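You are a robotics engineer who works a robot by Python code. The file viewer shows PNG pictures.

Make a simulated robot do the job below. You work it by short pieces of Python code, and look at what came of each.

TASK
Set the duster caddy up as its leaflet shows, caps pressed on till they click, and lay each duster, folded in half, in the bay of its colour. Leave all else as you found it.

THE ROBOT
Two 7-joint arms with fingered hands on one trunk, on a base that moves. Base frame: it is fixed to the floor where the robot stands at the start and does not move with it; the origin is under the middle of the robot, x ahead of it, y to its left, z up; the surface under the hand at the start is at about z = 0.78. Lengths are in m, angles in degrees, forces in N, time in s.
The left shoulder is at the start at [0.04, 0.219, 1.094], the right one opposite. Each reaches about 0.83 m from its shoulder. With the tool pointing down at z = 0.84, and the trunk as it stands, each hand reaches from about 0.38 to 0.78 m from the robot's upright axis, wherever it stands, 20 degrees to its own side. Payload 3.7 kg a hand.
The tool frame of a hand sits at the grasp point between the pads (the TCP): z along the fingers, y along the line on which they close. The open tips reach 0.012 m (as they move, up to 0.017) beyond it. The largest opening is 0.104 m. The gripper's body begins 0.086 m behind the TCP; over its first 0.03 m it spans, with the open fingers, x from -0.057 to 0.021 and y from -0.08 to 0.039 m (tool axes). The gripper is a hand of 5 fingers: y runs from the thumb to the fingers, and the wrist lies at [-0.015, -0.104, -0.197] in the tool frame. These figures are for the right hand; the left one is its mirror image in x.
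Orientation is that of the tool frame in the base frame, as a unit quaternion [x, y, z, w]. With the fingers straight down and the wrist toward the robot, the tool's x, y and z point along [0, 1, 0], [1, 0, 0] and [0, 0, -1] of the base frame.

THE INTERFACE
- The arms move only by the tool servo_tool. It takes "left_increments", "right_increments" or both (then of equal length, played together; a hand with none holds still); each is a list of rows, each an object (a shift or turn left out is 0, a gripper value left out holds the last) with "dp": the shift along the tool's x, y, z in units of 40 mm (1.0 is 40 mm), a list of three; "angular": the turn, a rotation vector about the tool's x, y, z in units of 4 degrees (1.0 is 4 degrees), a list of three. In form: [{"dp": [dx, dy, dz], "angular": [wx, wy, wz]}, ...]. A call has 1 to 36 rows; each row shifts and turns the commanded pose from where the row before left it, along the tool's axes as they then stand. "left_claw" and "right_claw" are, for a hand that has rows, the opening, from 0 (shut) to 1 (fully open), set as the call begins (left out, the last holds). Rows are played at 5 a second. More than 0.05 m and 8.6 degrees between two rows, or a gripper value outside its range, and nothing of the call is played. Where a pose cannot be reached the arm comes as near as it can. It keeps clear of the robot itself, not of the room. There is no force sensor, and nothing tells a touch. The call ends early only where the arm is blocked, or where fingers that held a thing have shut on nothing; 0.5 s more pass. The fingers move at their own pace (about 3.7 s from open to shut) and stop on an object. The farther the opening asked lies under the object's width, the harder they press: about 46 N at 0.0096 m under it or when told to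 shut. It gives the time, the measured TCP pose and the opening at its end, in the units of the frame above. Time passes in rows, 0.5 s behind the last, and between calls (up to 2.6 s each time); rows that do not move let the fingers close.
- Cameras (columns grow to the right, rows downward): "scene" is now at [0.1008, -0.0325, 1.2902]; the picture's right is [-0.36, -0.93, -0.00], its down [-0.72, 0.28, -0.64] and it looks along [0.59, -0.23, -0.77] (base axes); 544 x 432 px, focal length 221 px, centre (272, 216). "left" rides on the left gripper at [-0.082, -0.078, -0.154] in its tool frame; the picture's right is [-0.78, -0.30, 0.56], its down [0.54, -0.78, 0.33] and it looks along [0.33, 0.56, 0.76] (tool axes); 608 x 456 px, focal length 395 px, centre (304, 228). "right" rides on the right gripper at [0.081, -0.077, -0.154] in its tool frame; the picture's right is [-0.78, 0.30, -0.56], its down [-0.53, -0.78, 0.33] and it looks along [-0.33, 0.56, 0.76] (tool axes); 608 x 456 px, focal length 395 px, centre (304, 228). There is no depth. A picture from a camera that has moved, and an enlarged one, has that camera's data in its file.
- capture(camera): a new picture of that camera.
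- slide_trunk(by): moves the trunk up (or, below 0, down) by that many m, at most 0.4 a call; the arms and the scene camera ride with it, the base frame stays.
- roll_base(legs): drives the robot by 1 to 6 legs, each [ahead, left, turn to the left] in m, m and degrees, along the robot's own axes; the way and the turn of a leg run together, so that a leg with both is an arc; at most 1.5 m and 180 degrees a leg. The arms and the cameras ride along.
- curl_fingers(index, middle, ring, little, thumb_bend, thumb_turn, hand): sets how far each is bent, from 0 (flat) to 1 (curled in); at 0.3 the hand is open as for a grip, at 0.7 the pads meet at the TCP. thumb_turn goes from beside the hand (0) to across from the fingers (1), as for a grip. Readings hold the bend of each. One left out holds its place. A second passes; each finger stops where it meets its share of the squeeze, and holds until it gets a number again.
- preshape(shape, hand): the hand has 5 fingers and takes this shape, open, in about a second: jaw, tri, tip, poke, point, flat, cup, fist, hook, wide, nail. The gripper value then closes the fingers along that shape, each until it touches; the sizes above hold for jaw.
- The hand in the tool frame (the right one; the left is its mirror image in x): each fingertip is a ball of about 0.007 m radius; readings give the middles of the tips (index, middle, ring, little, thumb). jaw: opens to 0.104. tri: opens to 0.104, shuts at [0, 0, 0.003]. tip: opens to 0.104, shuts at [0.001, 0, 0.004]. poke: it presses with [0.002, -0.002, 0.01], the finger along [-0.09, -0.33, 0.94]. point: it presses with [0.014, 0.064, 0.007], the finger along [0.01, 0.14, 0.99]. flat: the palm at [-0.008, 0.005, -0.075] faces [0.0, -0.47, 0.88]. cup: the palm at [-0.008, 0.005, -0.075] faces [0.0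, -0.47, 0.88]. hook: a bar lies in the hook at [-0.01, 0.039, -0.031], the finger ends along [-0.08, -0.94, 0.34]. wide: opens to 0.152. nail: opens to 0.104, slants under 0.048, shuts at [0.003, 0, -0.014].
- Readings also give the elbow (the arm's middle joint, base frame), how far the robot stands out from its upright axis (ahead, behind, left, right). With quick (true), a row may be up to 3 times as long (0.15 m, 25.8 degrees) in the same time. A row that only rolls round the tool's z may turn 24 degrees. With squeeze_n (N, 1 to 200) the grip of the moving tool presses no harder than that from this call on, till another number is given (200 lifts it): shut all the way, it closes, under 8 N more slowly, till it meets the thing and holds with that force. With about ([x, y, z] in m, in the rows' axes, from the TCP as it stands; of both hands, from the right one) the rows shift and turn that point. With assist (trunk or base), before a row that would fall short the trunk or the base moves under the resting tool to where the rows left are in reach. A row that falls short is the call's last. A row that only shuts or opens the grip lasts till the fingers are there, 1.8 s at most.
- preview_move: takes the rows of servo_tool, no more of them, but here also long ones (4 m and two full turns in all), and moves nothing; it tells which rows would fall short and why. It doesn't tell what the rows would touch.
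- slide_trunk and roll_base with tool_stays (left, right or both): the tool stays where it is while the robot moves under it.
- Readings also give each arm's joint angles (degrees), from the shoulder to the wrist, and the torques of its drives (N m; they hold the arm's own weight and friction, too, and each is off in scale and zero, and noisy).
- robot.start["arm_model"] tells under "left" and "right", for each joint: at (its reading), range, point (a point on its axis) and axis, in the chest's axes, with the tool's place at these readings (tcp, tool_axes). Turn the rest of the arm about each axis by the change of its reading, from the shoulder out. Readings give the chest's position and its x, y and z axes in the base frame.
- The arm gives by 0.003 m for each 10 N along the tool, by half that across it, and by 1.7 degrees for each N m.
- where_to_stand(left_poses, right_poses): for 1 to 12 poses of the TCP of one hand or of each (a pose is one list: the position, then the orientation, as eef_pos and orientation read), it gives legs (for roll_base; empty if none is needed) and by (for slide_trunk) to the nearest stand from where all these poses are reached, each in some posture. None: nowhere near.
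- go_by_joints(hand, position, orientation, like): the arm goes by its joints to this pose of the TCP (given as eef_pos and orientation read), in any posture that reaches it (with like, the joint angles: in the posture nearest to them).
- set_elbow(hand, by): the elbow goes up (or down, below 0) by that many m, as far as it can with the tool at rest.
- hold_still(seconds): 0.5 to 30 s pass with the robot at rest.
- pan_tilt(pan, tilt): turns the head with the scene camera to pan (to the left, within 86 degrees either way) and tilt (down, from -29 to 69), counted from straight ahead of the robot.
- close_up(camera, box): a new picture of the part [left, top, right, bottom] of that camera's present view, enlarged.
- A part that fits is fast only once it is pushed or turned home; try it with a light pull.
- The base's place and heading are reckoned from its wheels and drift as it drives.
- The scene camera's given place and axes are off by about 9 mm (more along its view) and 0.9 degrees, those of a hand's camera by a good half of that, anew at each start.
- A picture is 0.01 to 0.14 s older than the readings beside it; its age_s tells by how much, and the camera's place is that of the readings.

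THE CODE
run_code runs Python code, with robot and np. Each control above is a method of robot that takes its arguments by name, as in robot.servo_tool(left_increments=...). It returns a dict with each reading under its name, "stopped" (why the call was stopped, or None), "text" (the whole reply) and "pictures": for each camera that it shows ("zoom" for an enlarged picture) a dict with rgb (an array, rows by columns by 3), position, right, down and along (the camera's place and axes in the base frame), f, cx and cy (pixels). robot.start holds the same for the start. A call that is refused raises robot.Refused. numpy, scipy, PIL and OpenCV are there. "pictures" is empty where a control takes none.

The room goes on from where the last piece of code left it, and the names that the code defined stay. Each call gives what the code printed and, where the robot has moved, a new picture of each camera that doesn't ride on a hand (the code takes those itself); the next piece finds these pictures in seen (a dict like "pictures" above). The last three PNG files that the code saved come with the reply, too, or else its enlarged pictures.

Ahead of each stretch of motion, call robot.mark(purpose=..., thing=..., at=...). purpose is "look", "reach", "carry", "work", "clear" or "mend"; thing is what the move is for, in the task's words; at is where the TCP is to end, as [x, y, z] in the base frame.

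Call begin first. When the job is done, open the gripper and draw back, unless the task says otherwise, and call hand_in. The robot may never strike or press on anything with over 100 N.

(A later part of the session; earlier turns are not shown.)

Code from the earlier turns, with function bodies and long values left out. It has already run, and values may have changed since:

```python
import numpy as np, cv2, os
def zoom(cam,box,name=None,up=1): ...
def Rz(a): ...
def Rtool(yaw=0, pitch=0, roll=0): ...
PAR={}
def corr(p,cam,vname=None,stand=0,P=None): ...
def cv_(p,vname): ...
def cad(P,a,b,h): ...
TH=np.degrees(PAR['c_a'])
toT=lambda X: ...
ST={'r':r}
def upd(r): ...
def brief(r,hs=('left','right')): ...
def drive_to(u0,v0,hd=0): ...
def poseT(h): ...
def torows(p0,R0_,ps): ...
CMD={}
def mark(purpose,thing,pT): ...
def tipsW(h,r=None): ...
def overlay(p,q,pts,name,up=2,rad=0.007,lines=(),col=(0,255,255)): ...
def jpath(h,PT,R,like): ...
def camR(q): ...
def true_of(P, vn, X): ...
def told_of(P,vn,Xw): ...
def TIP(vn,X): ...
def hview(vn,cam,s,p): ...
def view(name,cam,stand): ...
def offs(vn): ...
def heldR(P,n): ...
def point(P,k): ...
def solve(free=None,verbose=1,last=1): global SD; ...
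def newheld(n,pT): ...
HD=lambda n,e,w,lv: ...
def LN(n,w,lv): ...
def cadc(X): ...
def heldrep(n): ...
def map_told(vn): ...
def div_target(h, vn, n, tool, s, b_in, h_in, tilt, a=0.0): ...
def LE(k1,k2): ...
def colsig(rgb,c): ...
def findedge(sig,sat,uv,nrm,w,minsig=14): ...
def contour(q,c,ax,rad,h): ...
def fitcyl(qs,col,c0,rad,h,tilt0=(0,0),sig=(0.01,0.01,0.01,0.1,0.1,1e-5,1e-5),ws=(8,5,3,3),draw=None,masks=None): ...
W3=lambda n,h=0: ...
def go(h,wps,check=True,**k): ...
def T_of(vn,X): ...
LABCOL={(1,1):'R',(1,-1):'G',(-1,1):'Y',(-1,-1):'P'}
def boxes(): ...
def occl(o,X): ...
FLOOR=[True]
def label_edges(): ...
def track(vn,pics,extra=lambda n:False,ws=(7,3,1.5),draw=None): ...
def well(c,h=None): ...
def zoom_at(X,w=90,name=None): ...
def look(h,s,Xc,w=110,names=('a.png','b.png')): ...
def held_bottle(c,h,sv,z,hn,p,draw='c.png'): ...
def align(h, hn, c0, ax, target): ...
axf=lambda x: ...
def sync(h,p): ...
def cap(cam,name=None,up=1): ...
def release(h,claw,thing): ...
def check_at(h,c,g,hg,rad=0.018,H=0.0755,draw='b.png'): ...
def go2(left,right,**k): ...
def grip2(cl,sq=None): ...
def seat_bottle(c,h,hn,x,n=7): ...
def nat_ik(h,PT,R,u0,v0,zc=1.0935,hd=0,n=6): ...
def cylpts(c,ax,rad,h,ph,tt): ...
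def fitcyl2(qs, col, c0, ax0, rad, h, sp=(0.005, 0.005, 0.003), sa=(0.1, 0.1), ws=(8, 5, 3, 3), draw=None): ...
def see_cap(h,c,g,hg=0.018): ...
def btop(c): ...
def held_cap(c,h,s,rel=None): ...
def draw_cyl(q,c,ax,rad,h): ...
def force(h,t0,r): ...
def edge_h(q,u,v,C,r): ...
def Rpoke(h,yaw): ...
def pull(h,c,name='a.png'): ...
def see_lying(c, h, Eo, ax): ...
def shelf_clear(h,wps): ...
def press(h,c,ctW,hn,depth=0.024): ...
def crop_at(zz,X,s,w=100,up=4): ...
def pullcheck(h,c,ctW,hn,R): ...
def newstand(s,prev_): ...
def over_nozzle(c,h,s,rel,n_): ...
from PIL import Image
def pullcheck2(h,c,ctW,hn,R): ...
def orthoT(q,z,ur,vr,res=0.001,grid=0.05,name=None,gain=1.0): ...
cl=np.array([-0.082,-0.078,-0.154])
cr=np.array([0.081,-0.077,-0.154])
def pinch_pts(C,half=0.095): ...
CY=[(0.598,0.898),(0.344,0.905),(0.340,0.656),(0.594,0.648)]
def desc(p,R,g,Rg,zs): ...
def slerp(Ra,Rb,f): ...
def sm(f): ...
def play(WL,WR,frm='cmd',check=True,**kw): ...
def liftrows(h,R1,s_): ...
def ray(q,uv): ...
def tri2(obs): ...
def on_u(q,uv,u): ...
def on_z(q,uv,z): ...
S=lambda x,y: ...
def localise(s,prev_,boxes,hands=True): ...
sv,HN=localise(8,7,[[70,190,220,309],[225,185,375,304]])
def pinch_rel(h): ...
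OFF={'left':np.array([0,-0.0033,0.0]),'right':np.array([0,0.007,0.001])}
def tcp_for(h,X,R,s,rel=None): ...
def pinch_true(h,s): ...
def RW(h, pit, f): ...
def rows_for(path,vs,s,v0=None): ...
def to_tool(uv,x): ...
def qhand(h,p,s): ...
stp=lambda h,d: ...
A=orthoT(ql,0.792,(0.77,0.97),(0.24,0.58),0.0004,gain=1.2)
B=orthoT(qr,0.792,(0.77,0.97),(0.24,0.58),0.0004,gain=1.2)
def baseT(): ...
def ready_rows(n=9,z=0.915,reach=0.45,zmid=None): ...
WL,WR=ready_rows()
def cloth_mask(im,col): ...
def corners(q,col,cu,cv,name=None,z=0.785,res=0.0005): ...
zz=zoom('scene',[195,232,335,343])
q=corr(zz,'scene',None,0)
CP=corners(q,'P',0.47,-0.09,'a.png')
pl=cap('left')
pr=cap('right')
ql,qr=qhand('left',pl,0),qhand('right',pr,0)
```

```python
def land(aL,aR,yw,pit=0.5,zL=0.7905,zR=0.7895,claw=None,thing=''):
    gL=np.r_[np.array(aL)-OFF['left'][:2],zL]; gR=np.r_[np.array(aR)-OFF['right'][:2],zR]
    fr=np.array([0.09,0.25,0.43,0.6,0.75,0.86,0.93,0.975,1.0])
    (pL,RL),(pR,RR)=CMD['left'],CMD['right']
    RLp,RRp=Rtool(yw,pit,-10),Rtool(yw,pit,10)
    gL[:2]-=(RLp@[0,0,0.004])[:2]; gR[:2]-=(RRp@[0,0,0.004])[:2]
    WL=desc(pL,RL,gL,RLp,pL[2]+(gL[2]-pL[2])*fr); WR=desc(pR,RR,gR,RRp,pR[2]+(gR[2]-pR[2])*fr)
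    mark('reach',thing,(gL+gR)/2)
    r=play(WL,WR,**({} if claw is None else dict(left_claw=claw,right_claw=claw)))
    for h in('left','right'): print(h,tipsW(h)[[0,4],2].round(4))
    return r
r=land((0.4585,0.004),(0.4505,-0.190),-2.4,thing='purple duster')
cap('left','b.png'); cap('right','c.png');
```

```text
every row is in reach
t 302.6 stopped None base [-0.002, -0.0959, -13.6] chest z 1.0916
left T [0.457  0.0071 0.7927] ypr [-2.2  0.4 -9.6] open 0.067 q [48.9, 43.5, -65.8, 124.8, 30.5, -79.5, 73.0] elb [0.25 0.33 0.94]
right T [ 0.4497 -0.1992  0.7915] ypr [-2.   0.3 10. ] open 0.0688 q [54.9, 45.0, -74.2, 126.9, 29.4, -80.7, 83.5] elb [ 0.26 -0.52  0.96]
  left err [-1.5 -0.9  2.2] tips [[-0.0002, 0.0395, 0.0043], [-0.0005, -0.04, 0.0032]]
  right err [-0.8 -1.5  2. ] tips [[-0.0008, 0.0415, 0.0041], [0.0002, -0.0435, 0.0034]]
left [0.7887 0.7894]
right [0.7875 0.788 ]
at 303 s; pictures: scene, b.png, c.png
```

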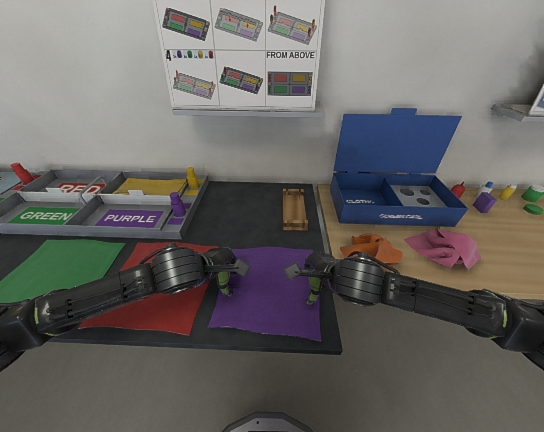

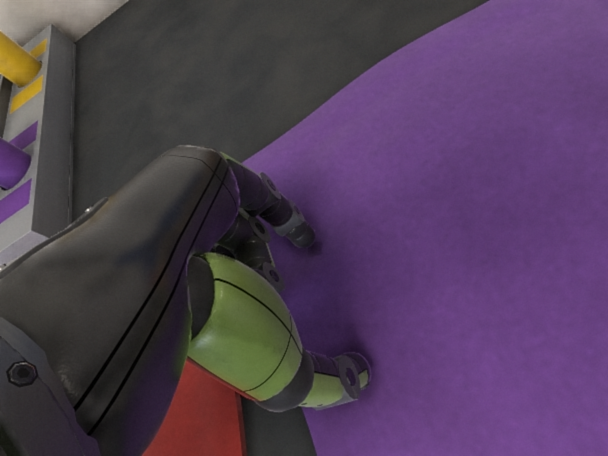

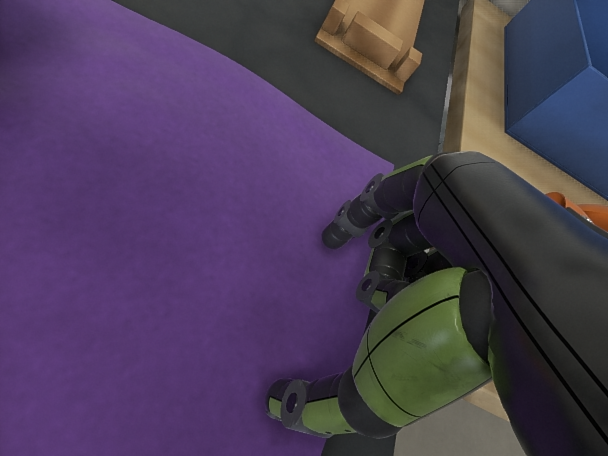

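```python
mark('work','purple duster',(CMD['left'][0]+CMD['right'][0])/2)
Z0=[{'dp':[0,0,0]}]
r=upd(robot.servo_tool(left_increments=Z0*12,right_increments=Z0*12,left_claw=0.0,right_claw=0.0,squeeze_n=20)); brief(r)
for h in('left','right'): print(h,((poseT(h)[0]-CMD[h][0])*1000).round(1),np.array(r[h+'_fingertips'])[[0,4]].tolist(),pinch_true(h,0).round(4))
zz=zoom('scene',[195,232,335,343],'a.png',1.5); pl=cap('left','b.png',1.5); pr=cap('right','c.png',1.5);
```

```text
t 308.6 stopped None base [-0.002, -0.0959, -13.6] chest z 1.0916
left T [0.4571 0.0066 0.7938] ypr [-2.3  0.6 -9.8] open 0.0095 q [48.9, 43.5, -65.7, 124.8, 30.5, -79.3, 73.0] elb [0.25 0.33 0.94]
right T [ 0.4478 -0.1982  0.791 ] ypr [-2.4  0.1 10.1] open 0.002 q [54.6, 44.9, -74.2, 127.0, 29.1, -81.0, 84.0] elb [ 0.26 -0.52  0.96]
left [-1.4 -1.4  3.3] [[-0.0013, 0.0099, 0.003], [-0.0014, -0.0083, 0.002]] [0.4579 0.0015 0.7916]
right [-2.7 -0.5  1.5] [[0.0043, -0.0099, -0.0013], [0.0004, -0.0271, 0.0035]] [ 0.4294 -0.1879  0.7913]
at 309 s; pictures: scene, a.png, b.png, c.png
```

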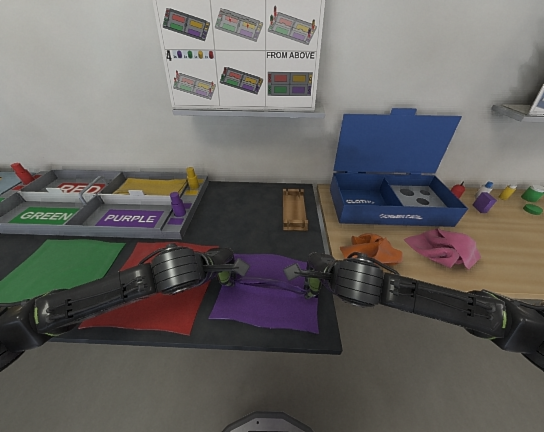

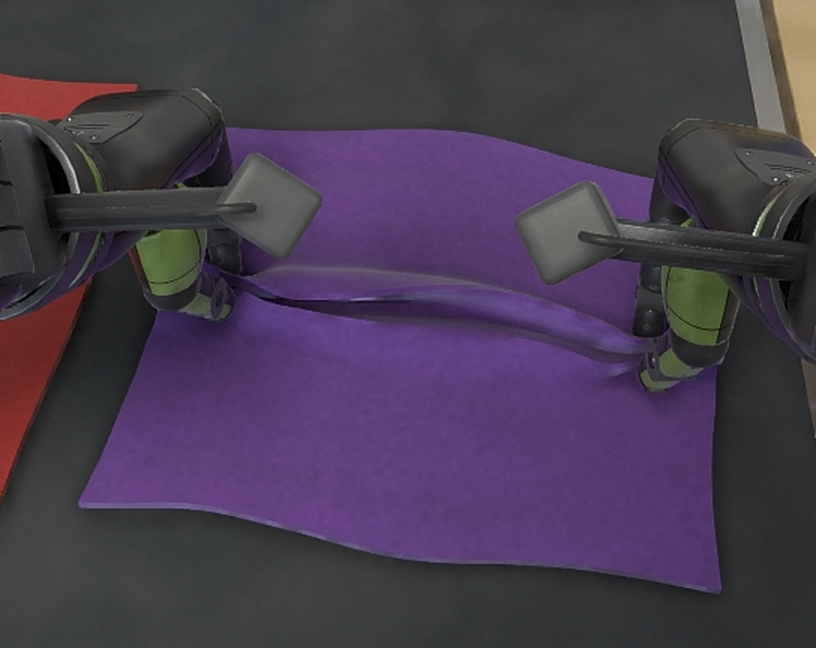

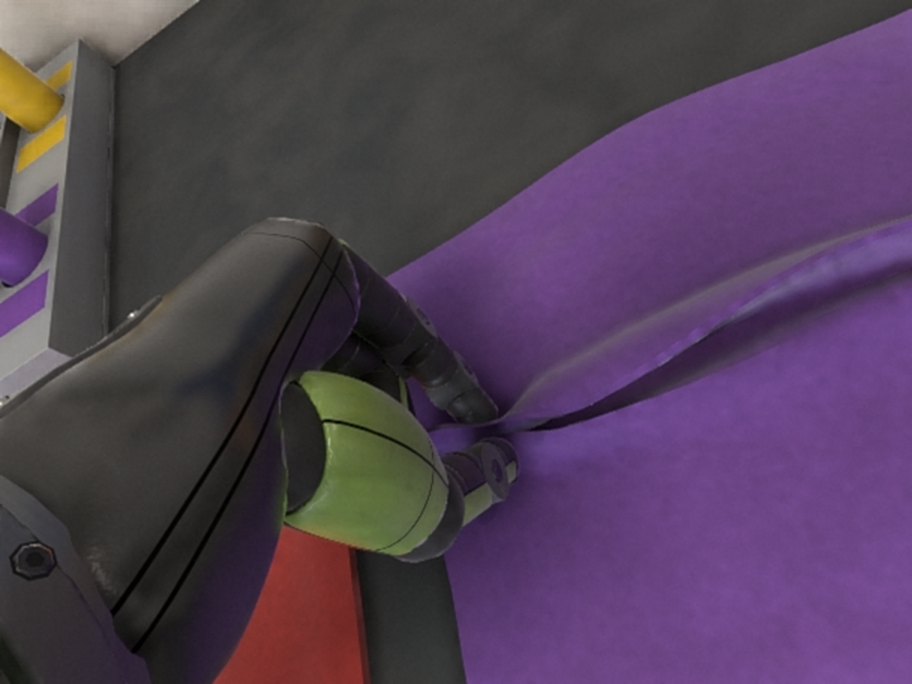

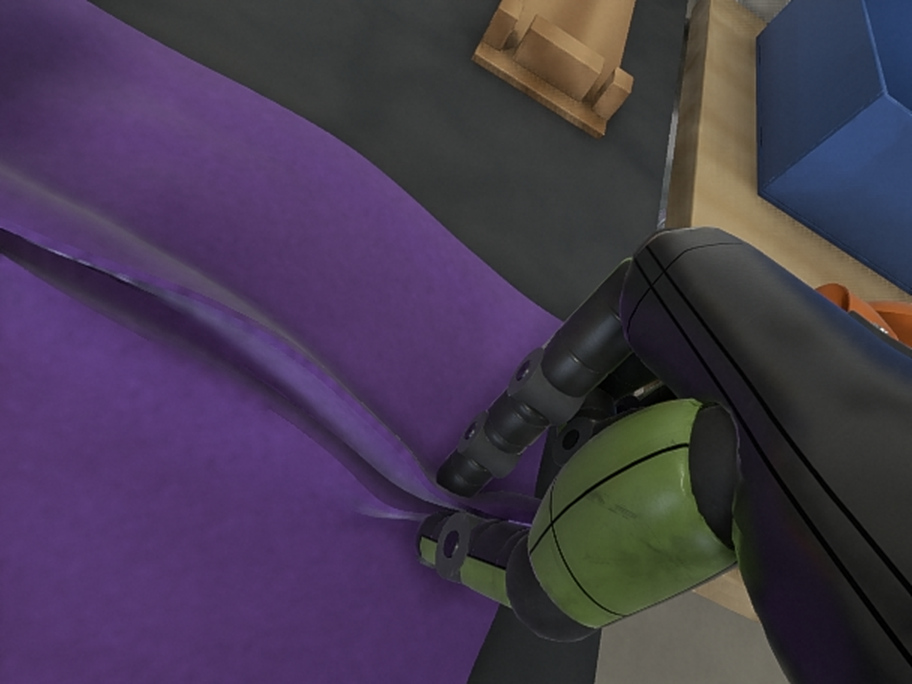

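```python
q=corr(zz,'scene',None,0); ql,qr=qhand('left',pl,0),qhand('right',pr,0)
ims=[orthoT(x,0.785,(0.31,0.61),(-0.25,0.07),0.0005,gain=1.5) for x in(q,ql,qr)]
Image.fromarray(ims[0]).save('a.png'); Image.fromarray(np.hstack(ims[1:])).save('b.png')
zoom('left',[270,230,420,342],'c.png',1.5);
```

```text
at 309 s; pictures: a.png, b.png, c.png
```

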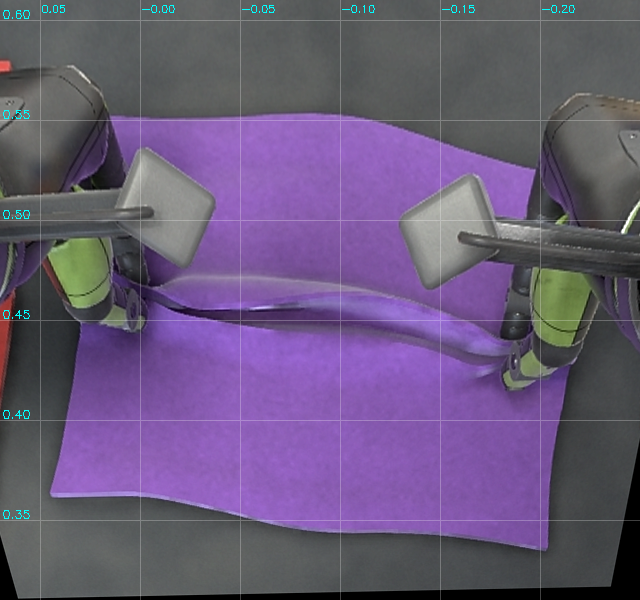

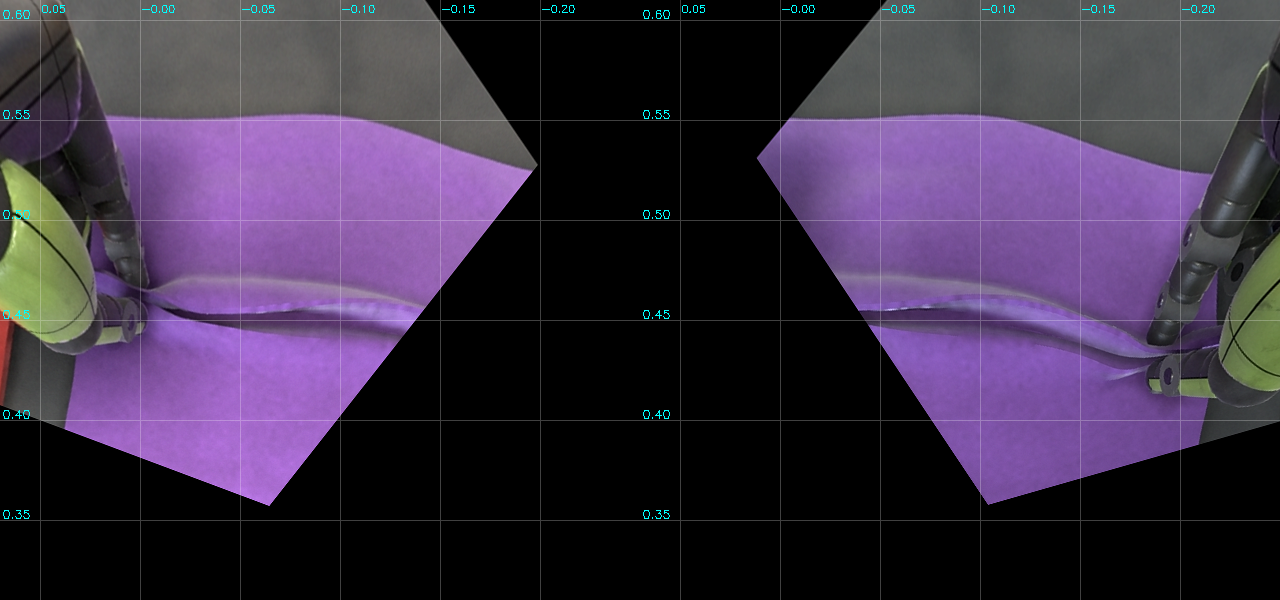

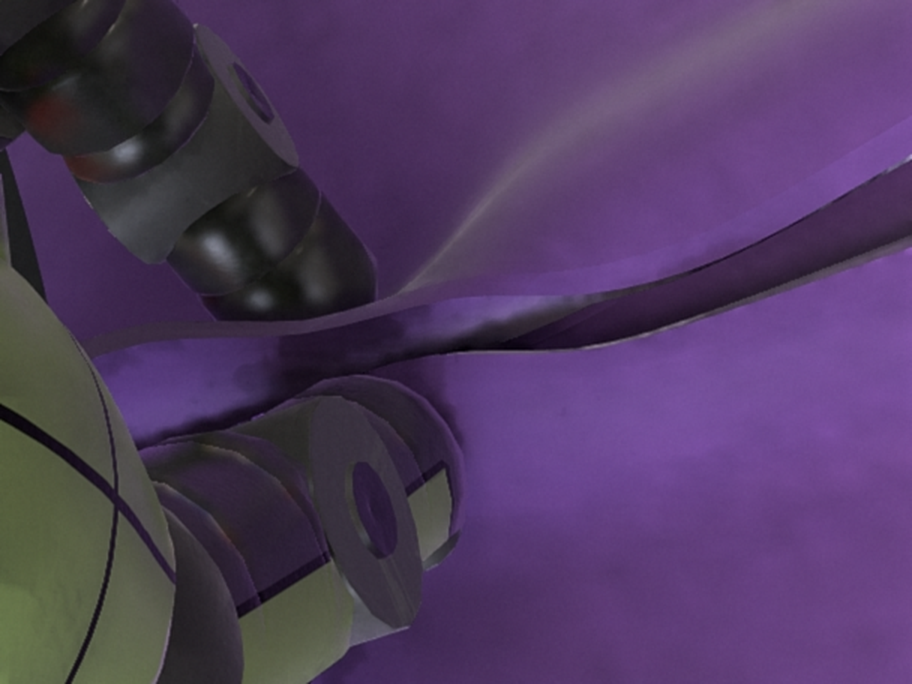

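```python
def lift_fold(H=0.172,reach=0.455,RL1=None,RR1=None,span=0.195,thing=''):
    b=baseT(); hd=ST['r']['robot x, y, heading'][2]-TH
    dz=np.array([0.006,0.016,0.032,0.052,0.074,0.096,0.118,0.14,0.16,0.175,0.183])/0.183*H
    P={h:pinch_true(h,0) for h in('left','right')}; vm=(P['left'][1]+P['right'][1])/2; out=[]
    for h,s_,R1 in(('left',1,RL1),('right',-1,RR1)):
        p,R=CMD[h]; rel=pinch_rel(h); x0=p+R@rel; g=np.array([b[0]+reach,vm+s_*span/2,0])-OFF[h]; W=[]
        for d in dz:
            f=sm((d-0.02)/(H-0.02)); Rr=slerp(R,R1,sm((d-0.04)/(H-0.04))); x=np.r_[x0[:2]+(g[:2]-x0[:2])*f,x0[2]+d]; W.append((x-Rr@rel,Rr))
        out.append(W)
    mark('work',thing,(out[0][-1][0]+out[1][-1][0])/2)
    return play(*out)
r=lift_fold(H=0.165,reach=0.44,RL1=Rtool(-8,6,-6),RR1=Rtool(3,6,4),span=0.194,thing='purple duster')
print([pinch_true(h,0).round(4) for h in('left','right')])
zz=zoom('scene',[195,195,345,314],'a.png',1.5); pl=cap('left','b.png',1.5); pr=cap('right','c.png',1.5);
```

```text
every row is in reach
t 311.3 stopped None base [-0.002, -0.0959, -13.6] chest z 1.0908
left T [0.4584 0.0064 0.9567] ypr [-8.   5.8 -6.2] open 0.0094 q [69.9, 41.6, -56.1, 130.9, 51.3, -95.2, 67.7] elb [0.3  0.32 1.02]
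right T [ 0.4783 -0.2004  0.9569] ypr [3.  5.9 4.1] open 0.002 q [76.3, 40.5, -63.4, 127.2, 50.1, -96.4, 72.8] elb [ 0.31 -0.51  1.04]
  left err [-1.4 -2.3  1.2] tips [[-0.0013, 0.0099, 0.003], [-0.0021, -0.0077, 0.0015]]
  right err [-0.6 -1.6  0.4] tips [[0.0037, -0.0087, -0.0008], [0.0009, -0.0257, 0.0028]]
[array([0.4594, 0.001 , 0.9548]), array([ 0.4612, -0.1919,  0.9553])]
at 312 s; pictures: scene, a.png, b.png, c.png
```

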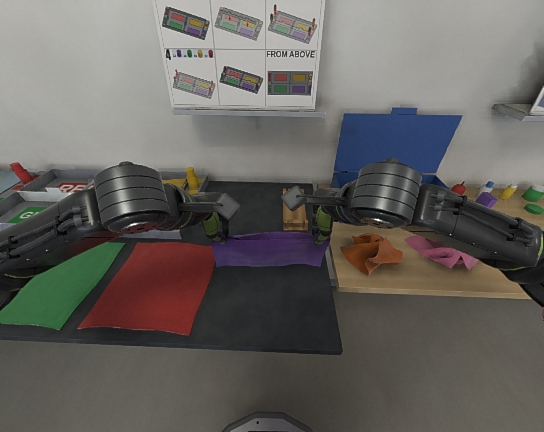

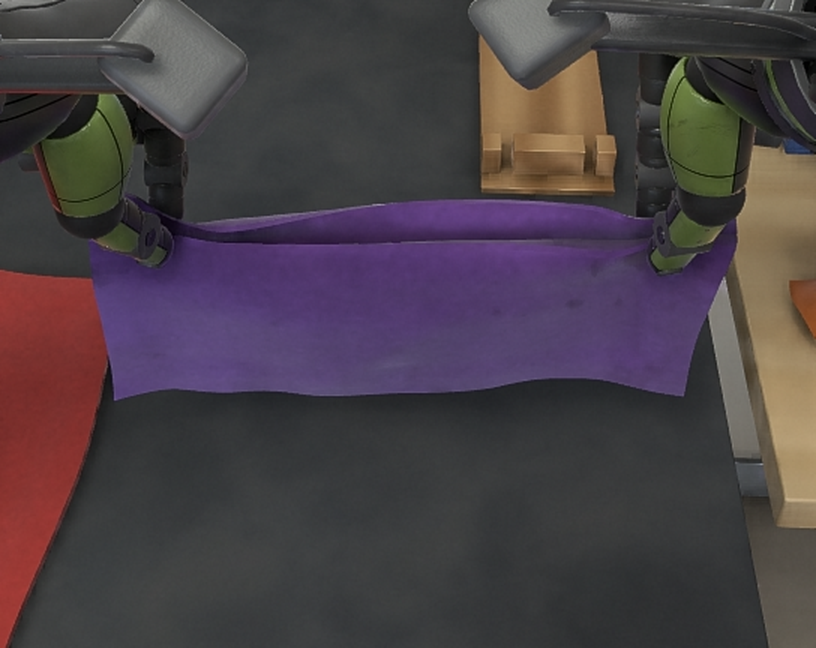

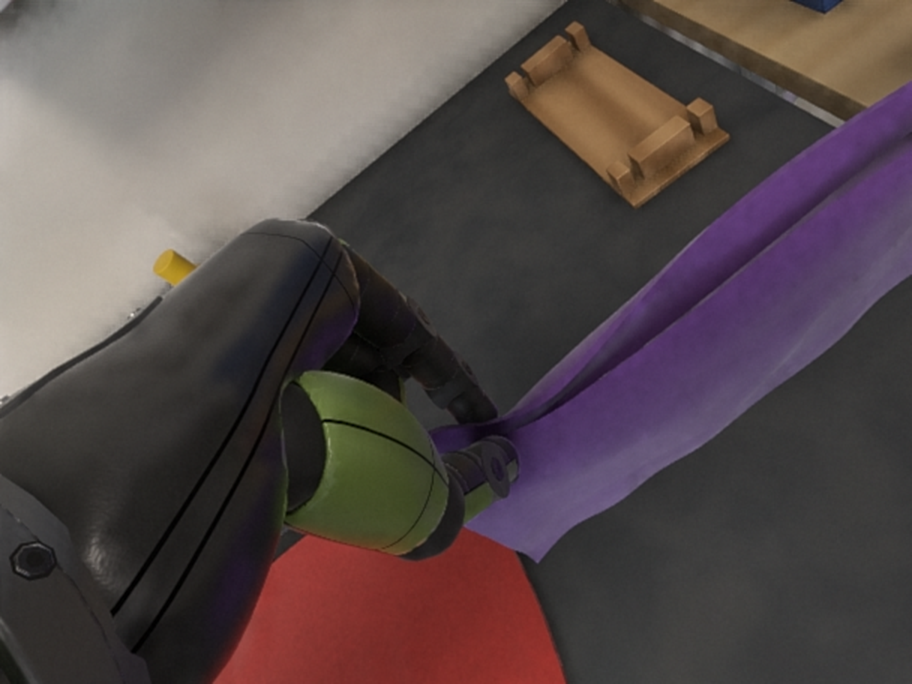

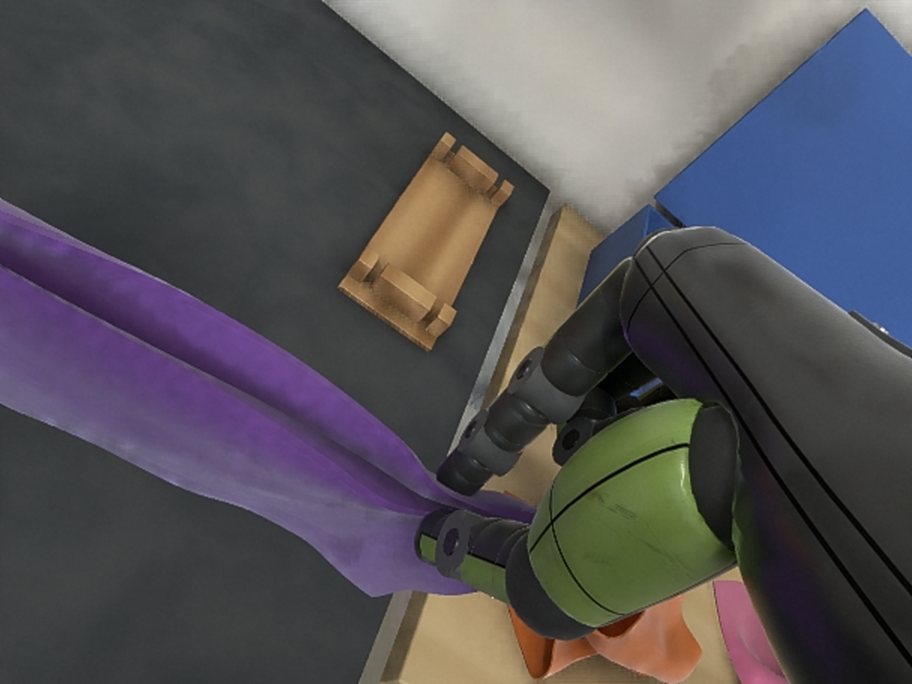

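```python
mark('carry','purple duster',[0.615,0.40,0.957])
r=drive_to(0.172,0.402)
for h in('left','right'): CMD[h]=poseT(h)
FLOOR[0]=True
zz=zoom('scene',[195,185,355,312],'a.png',1.5); pl=cap('left','b.png',1.5); pr=cap('right','c.png',1.5);
```

```text
t 315.4 stopped None base [0.2534, 0.3417, -13.4] chest z 1.0908
left T [0.6039 0.4959 0.9562] ypr [-8.   5.9 -6. ] open 0.0094 q [70.0, 41.5, -56.2, 131.0, 51.2, -95.3, 67.7] elb [0.44 0.81 1.02]
right T [0.6236 0.2894 0.9567] ypr [3.  5.9 4.1] open 0.002 q [76.2, 40.5, -63.4, 127.3, 50.0, -96.5, 72.9] elb [ 0.46 -0.02  1.04]
base T [0.166 0.392 0.   ]
at 316 s; pictures: scene, a.png, b.png, c.png
```

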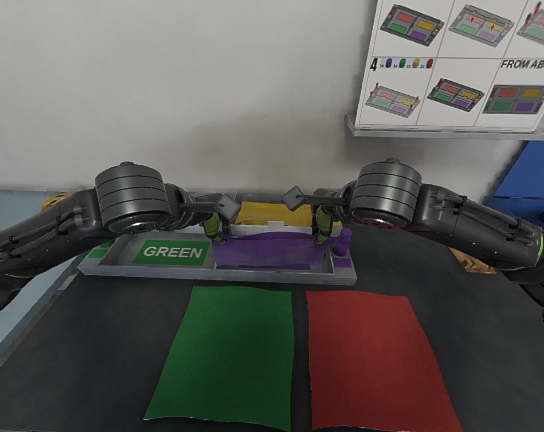

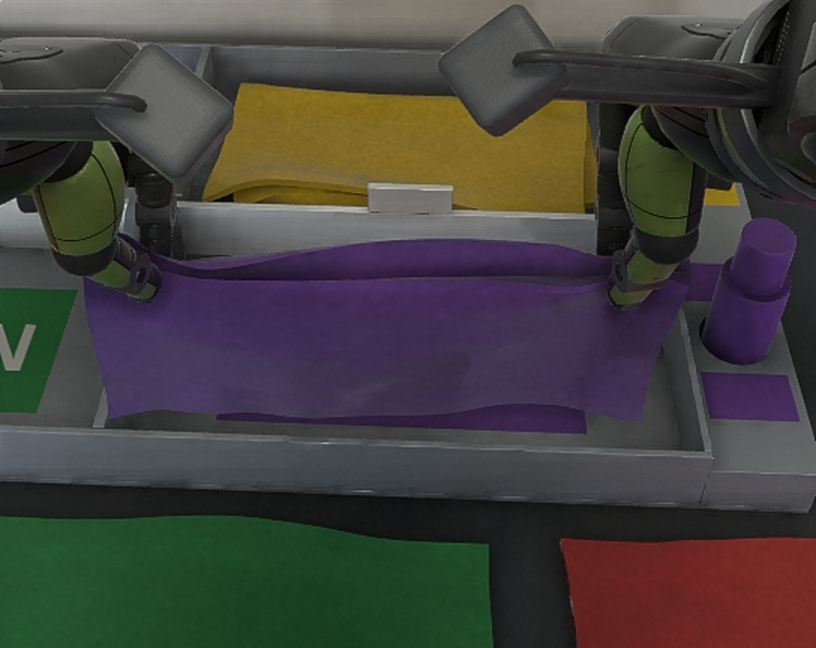

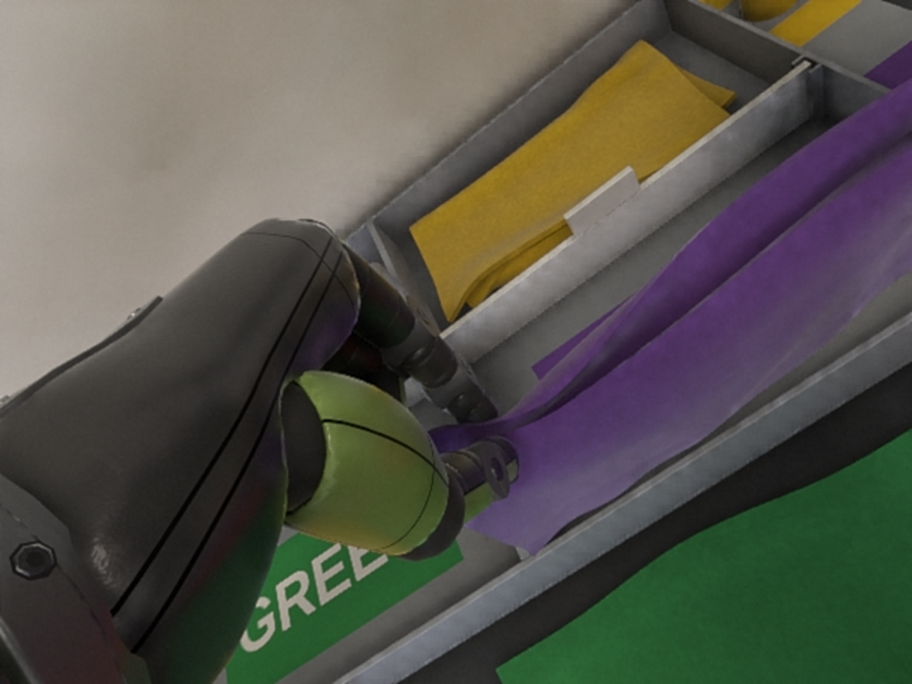

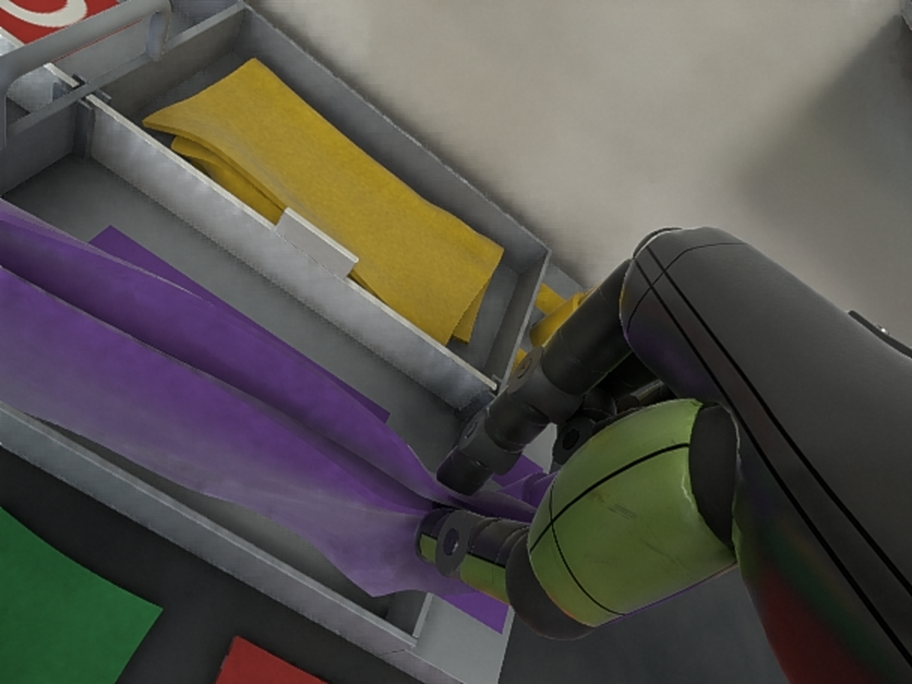

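```python
COVER={'Y'}
def label_edges():
    E=[]
    for (s,t),c in LABCOL.items():
        rects=[[('DL',s,t,k,i,j) for i,j in((1,1),(1,-1),(-1,-1),(-1,1))] for k in(1,-1)]
        if c not in COVER: rects.append([('FL',s,t,i,j) for i,j in((1,1),(1,-1),(-1,-1),(-1,1))])
        for rc in rects:
            ctr=np.mean([point(PAR,k) for k in rc],0)
            for a,b in zip(rc,rc[1:]+rc[:1]): E.append((c,a,b,ctr))
    return E
COVER={'Y','P'}
sv,HN=localise(9,8,[[70,200,220,319],[290,205,390,284]],hands=False)
def caddy_lines():
    L=[]
    for s in(1,-1):
        for t in(1,-1):
            c=[cad(PAR,s*a,t*b,0.044) for a,b in((0.002,0.003),(0.162,0.003),(0.162,0.298),(0.002,0.298))]; L+= [[c[i],c[(i+1)%4]] for i in range(4)]
    return L
zz=zoom('scene',[195,185,355,312]); q=cv_(zz,sv); overlay(zz,q,[],'a.png',1.5,lines=caddy_lines())
pl=cap('left'); pr=cap('right'); ql,qr=qhand('left',pl,9),qhand('right',pr,9); overlay(pr,qr,[],'b.png',1.5,lines=caddy_lines())
print([pinch_true(h,9).round(4) for h in('left','right')])
print('NL',tri2([(q,S(110,419)),(ql,S(531,553))]),'NR',tri2([(q,S(641,419)),(qr,S(373,596))]))
for nm,uv in dict(NL=(110,419),NR=(641,419),TL=(84,280),TR=(686,285),TM=(400,279),BM=(400,415)).items(): print(nm,on_u(q,S(*uv),0.618))
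```

```text
S39n 34 rms 0.27 [] | S39n 25 rms 1.08 [(('LN', ('DL', -1, -1, 1, 1, 1), ('DL', -1, -1, 1, 1
{'s9_x': 0.0146, 's9_y': 0.0074, 's9_a': 0.0215}
[array([0.6153, 0.511 , 0.9545]), array([0.6217, 0.3191, 0.9552])]
NL (array([0.6203, 0.5493, 0.8395]), [0.1, 0.1]) NR (array([0.619 , 0.2962, 0.8573]), [0.4, 0.4])
NL [0.618  0.5483 0.8428]
NR [0.618  0.2968 0.8583]
TL [0.618  0.5436 0.941 ]
TR [0.618  0.2923 0.9505]
TM [0.618  0.41   0.9483]
BM [0.618  0.409  0.8545]
at 317 s; pictures: a.png, b.png
```

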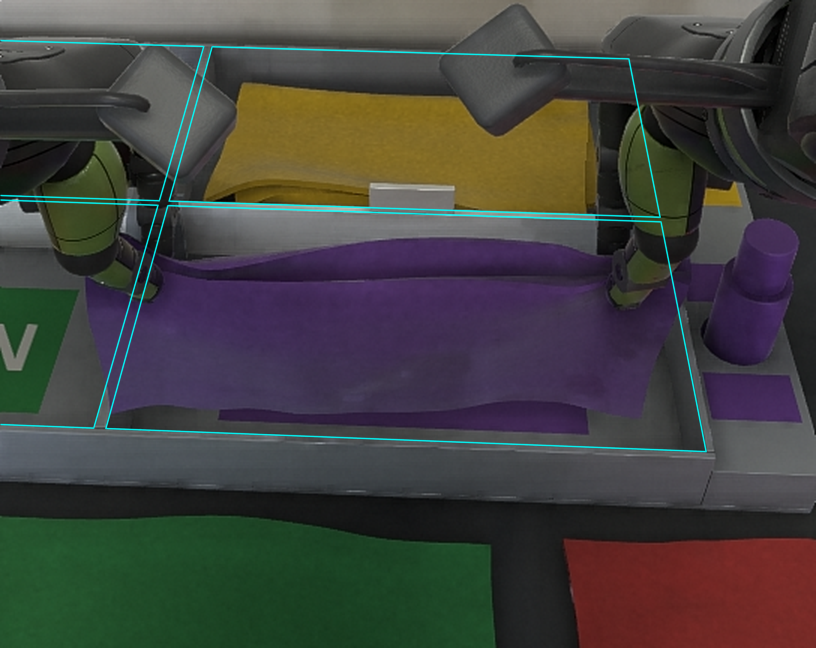

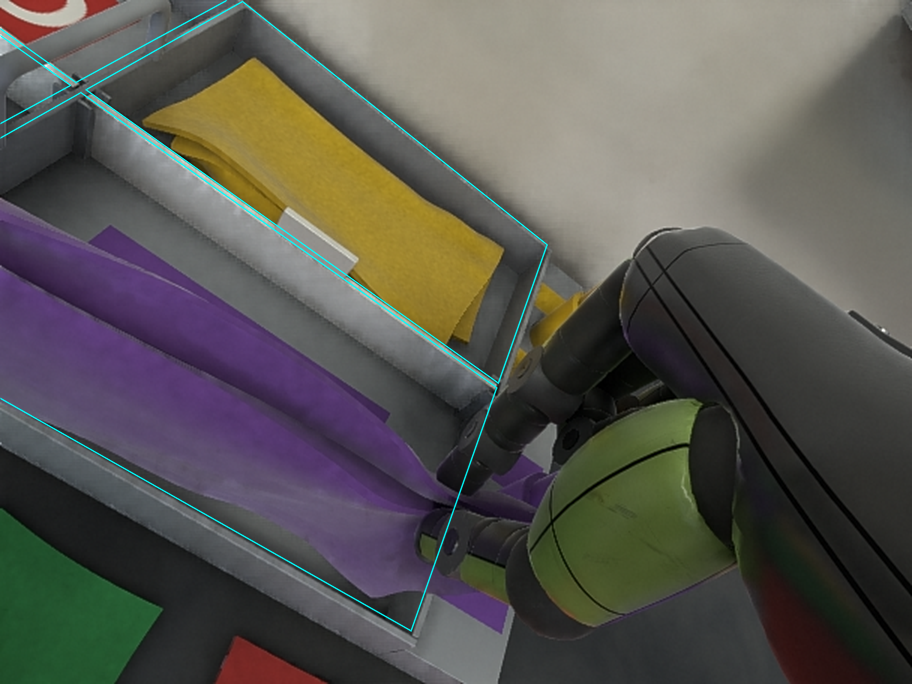

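```python
REL={h:pinch_rel(h) for h in('left','right')}
def gen_rows(path,vs,s,R1,start=True):
    # path rows: (u,z,pitch,f); f blends v, u-offset and posture from the present one to R1[h](pitch)
    W={}; P={h:pinch_true(h,s) for h in('left','right')}; um=(P['left'][0]+P['right'][0])/2; ya=-np.degrees(PAR['s%d_a'%s])
    for h in('left','right'):
        W[h]=[]
        for u,z,pit,f in path:
            R=slerp(CMD[h][1],Rtool(R1[h][0]+ya,pit,R1[h][1]),f); X=[u+(P[h][0]-um)*(1-f),P[h][1]+(vs[h]-P[h][1])*f,z]
            W[h].append((tcp_for(h,X,R,s,REL[h]),R))
    return W['left'],W['right']
R1=dict(left=(-18,0),right=(0,-3)); vs=dict(left=0.503,right=0.311)
pathA=[(0.630,0.956,12,0.08),(0.652,0.956,12,0.25),(0.679,0.953,12,0.45),(0.706,0.947,12,0.65),(0.730,0.938,12,0.82),(0.749,0.928,12,0.94),(0.760,0.918,12,1),(0.764,0.911,12,1)]
pathB=[(0.760,0.903,12,1),(0.750,0.893,12,1),(0.736,0.882,12,1),(0.720,0.868,12,1),(0.705,0.853,12,1),(0.693,0.837,12,1),(0.684,0.822,12,1),(0.679,0.811,12,1),(0.677,0.805,12,1)]
WL,WR=gen_rows(pathA+pathB,vs,9,R1)
print(robot.preview_move(left_increments=torows(*CMD['left'],WL),right_increments=torows(*CMD['right'],WR))['text'].split('\n')[0])
print([np.linalg.norm(l[0]+OFF['left']+l[1]@cl-r_[0]-OFF['right']-r_[1]@cr).round(3) for l,r_ in zip(WL,WR)])
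mark('carry','purple duster',(WL[-1][0]+WR[-1][0])/2)
nA=len(pathA); r=play(WL[:nA],WR[:nA])
zz=zoom('scene',[195,175,355,302],'a.png',1.5); pl=cap('left','b.png',1.5); pr=cap('right','c.png',1.5);
```

```text
every row is in reach
[np.float64(0.082), np.float64(0.08), np.float64(0.078), np.float64(0.076), np.float64(0.075), np.float64(0.074), np.float64(0.074), np.float64(0.074), np.float64(0.074), np.float64(0.074), np.float64(0.074), np.float64(0.074), np.float64(0.074), np.float64(0.074), np.float64(0.074), np.float64(0.074), np.float64(0.074)]
every row is in reach
t 318.9 stopped None base [0.2535, 0.3419, -13.4] chest z 1.0908
left T [0.753  0.4859 0.9125] ypr [-19.   11.9  -0.1] open 0.0092 q [67.9, 33.9, -61.0, 100.8, 43.1, -70.4, 40.6] elb [0.46 0.78 1.  ]
right T [0.7664 0.2795 0.9141] ypr [-1.3 12.1 -3.1] open 0.002 q [75.7, 31.5, -71.7, 99.4, 33.7, -83.3, 63.3] elb [0.48 0.03 1.03]
  left err [ 0.3  0.7 -0.5] tips [[-0.0013, 0.0099, 0.003], [-0.0021, -0.0077, 0.0015]]
  right err [ 0.4  1.2 -0.6] tips [[0.0037, -0.0087, -0.0008], [0.0009, -0.0257, 0.0028]]
at 319 s; pictures: scene, a.png, b.png, c.png
```

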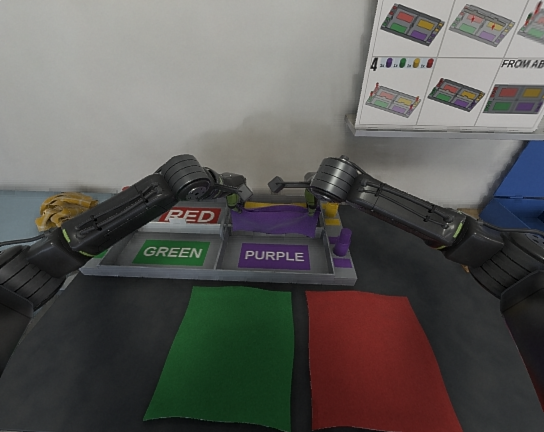

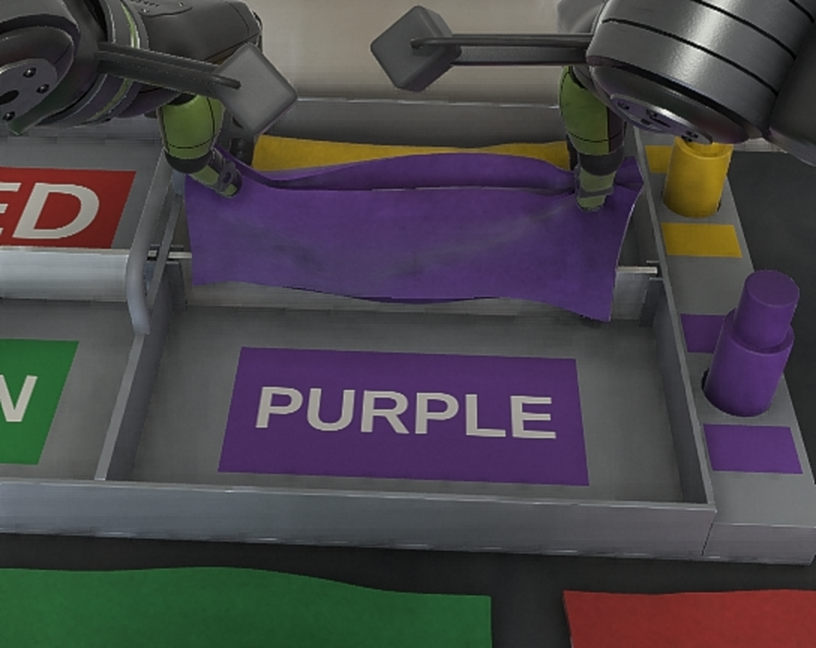

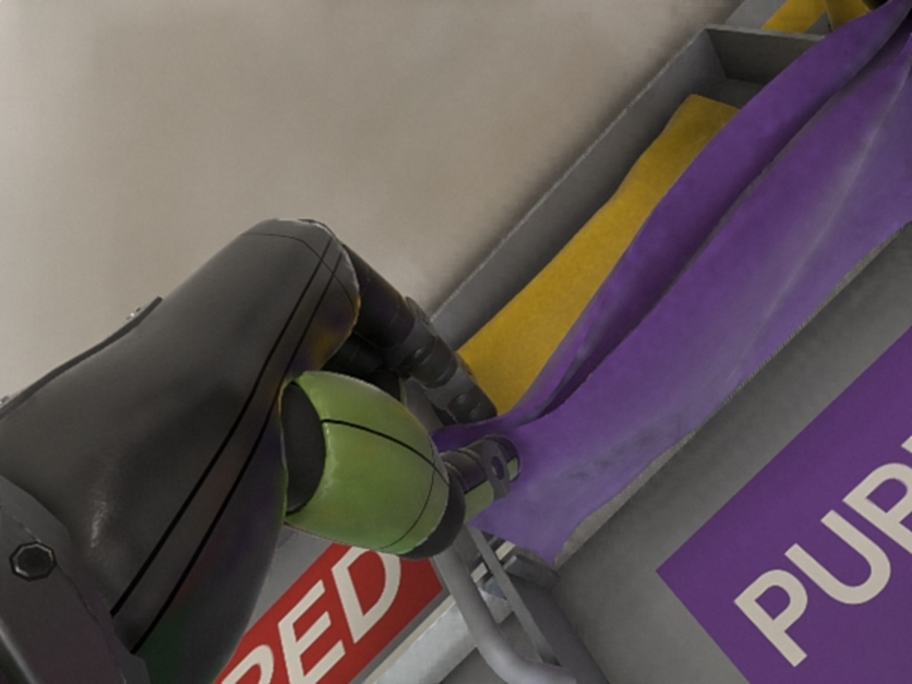

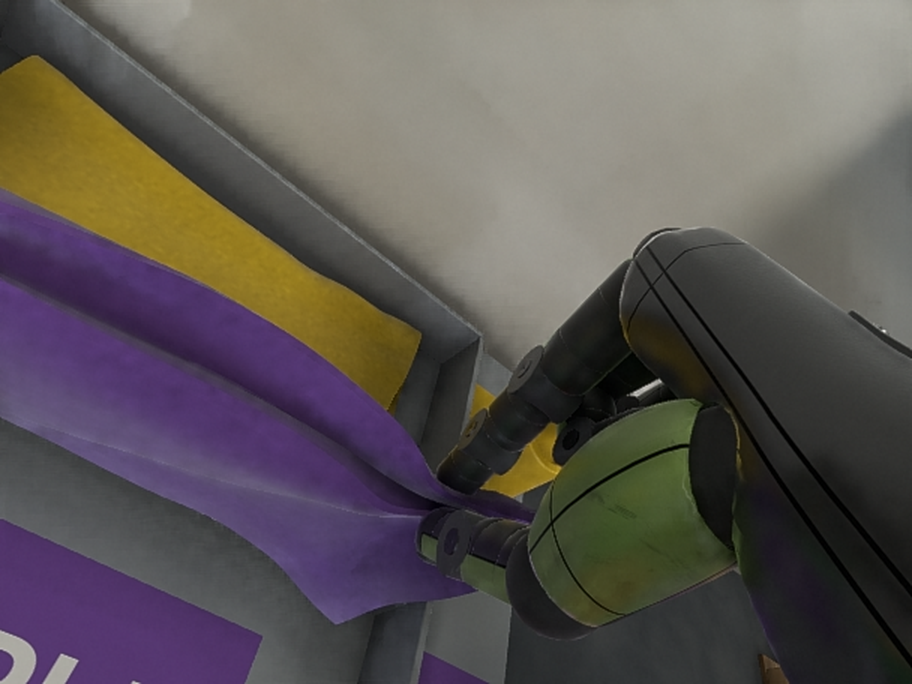

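```python
r=play(WL[nA:],WR[nA:])
print([pinch_true(h,9).round(4) for h in('left','right')])
zz=zoom('scene',[195,175,355,302],'a.png',1.5); pl=cap('left','b.png',1.5); pr=cap('right','c.png',1.5);
```

```text
every row is in reach
t 321.4 stopped None base [0.2535, 0.3419, -13.4] chest z 1.0917
left T [0.6657 0.4877 0.8072] ypr [-19.   11.9   0. ] open 0.0092 q [51.5, 41.3, -66.4, 117.1, 25.4, -66.9, 53.3] elb [0.41 0.81 0.94]
right T [0.679  0.2807 0.8088] ypr [-1.5 11.8 -3. ] open 0.002 q [61.8, 37.0, -78.5, 115.3, 19.0, -85.1, 76.7] elb [0.44 0.   0.97]
  left err [-0.1  0.6  0.2] tips [[-0.0013, 0.0099, 0.003], [-0.0021, -0.0077, 0.0015]]
  right err [-0.   0.6  0.1] tips [[0.0037, -0.0087, -0.0008], [0.0009, -0.0257, 0.0028]]
[array([0.6769, 0.5036, 0.8052]), array([0.6769, 0.3116, 0.8052])]
at 321 s; pictures: scene, a.png, b.png, c.png
```

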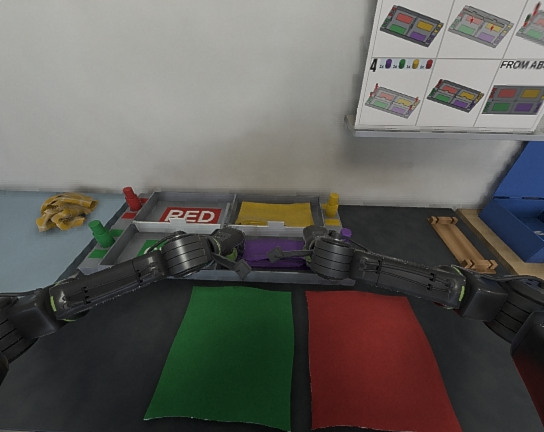

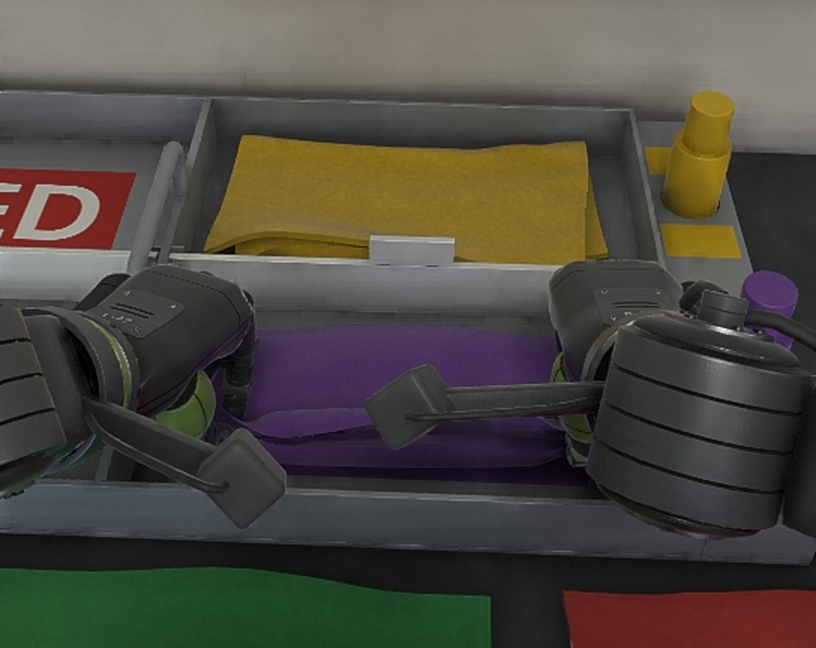

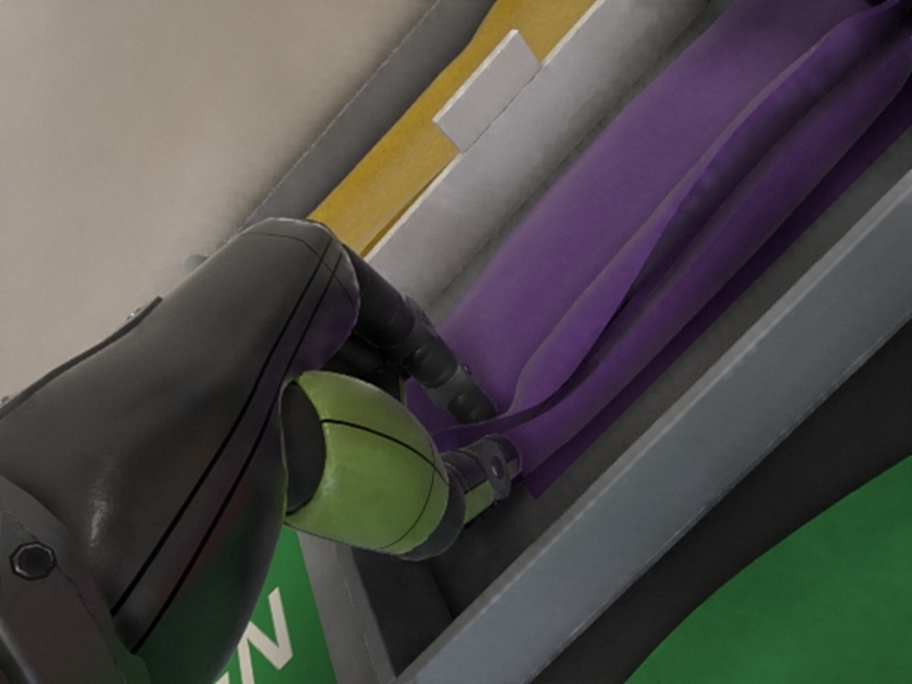

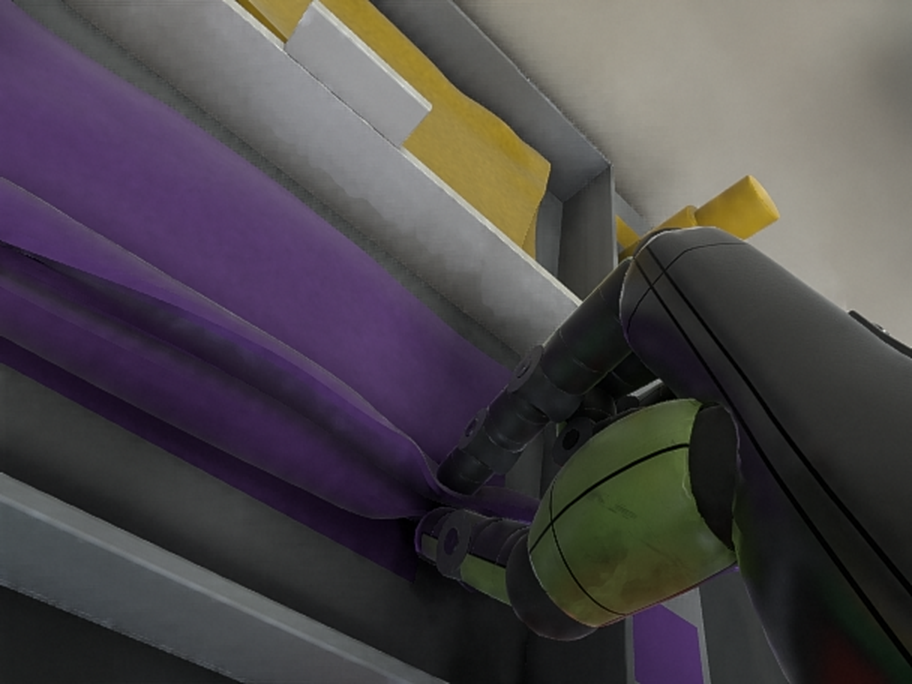

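```python
mark('clear','purple duster',[0.66,0.385,0.91])
r=play([stp('left',[0,0,0.001])]*3,[stp('right',[-0.004,0,0.001]),stp('right',[-0.009,0,0.001]),stp('right',[-0.013,0,0.001])],check=False,left_claw=0.3,right_claw=0.3)
zz=zoom('scene',[195,175,355,302],'a.png',1.5); pl=cap('left','b.png',1.5); pr=cap('right','c.png',1.5);
```

```text
t 322.5 stopped None base [0.2535, 0.3419, -13.4] chest z 1.0916
left T [0.6659 0.4883 0.8074] ypr [-19.   11.8   0.1] open 0.0338 q [51.6, 41.4, -66.3, 117.1, 25.6, -67.0, 53.2] elb [0.41 0.81 0.94]
right T [0.6656 0.2808 0.8093] ypr [-1.3 11.7 -3.1] open 0.0326 q [61.0, 37.6, -78.6, 118.1, 18.3, -87.0, 77.5] elb [ 0.44 -0.    0.97]
  left err [ 0.2  1.2 -0.6] tips [[-0.001, 0.0229, 0.0042], [-0.0003, -0.0231, 0.0025]]
  right err [-0.4  0.6 -0.4] tips [[-0.0004, 0.0247, 0.0036], [0.0006, -0.0245, 0.0025]]
at 323 s; pictures: scene, a.png, b.png, c.png
```

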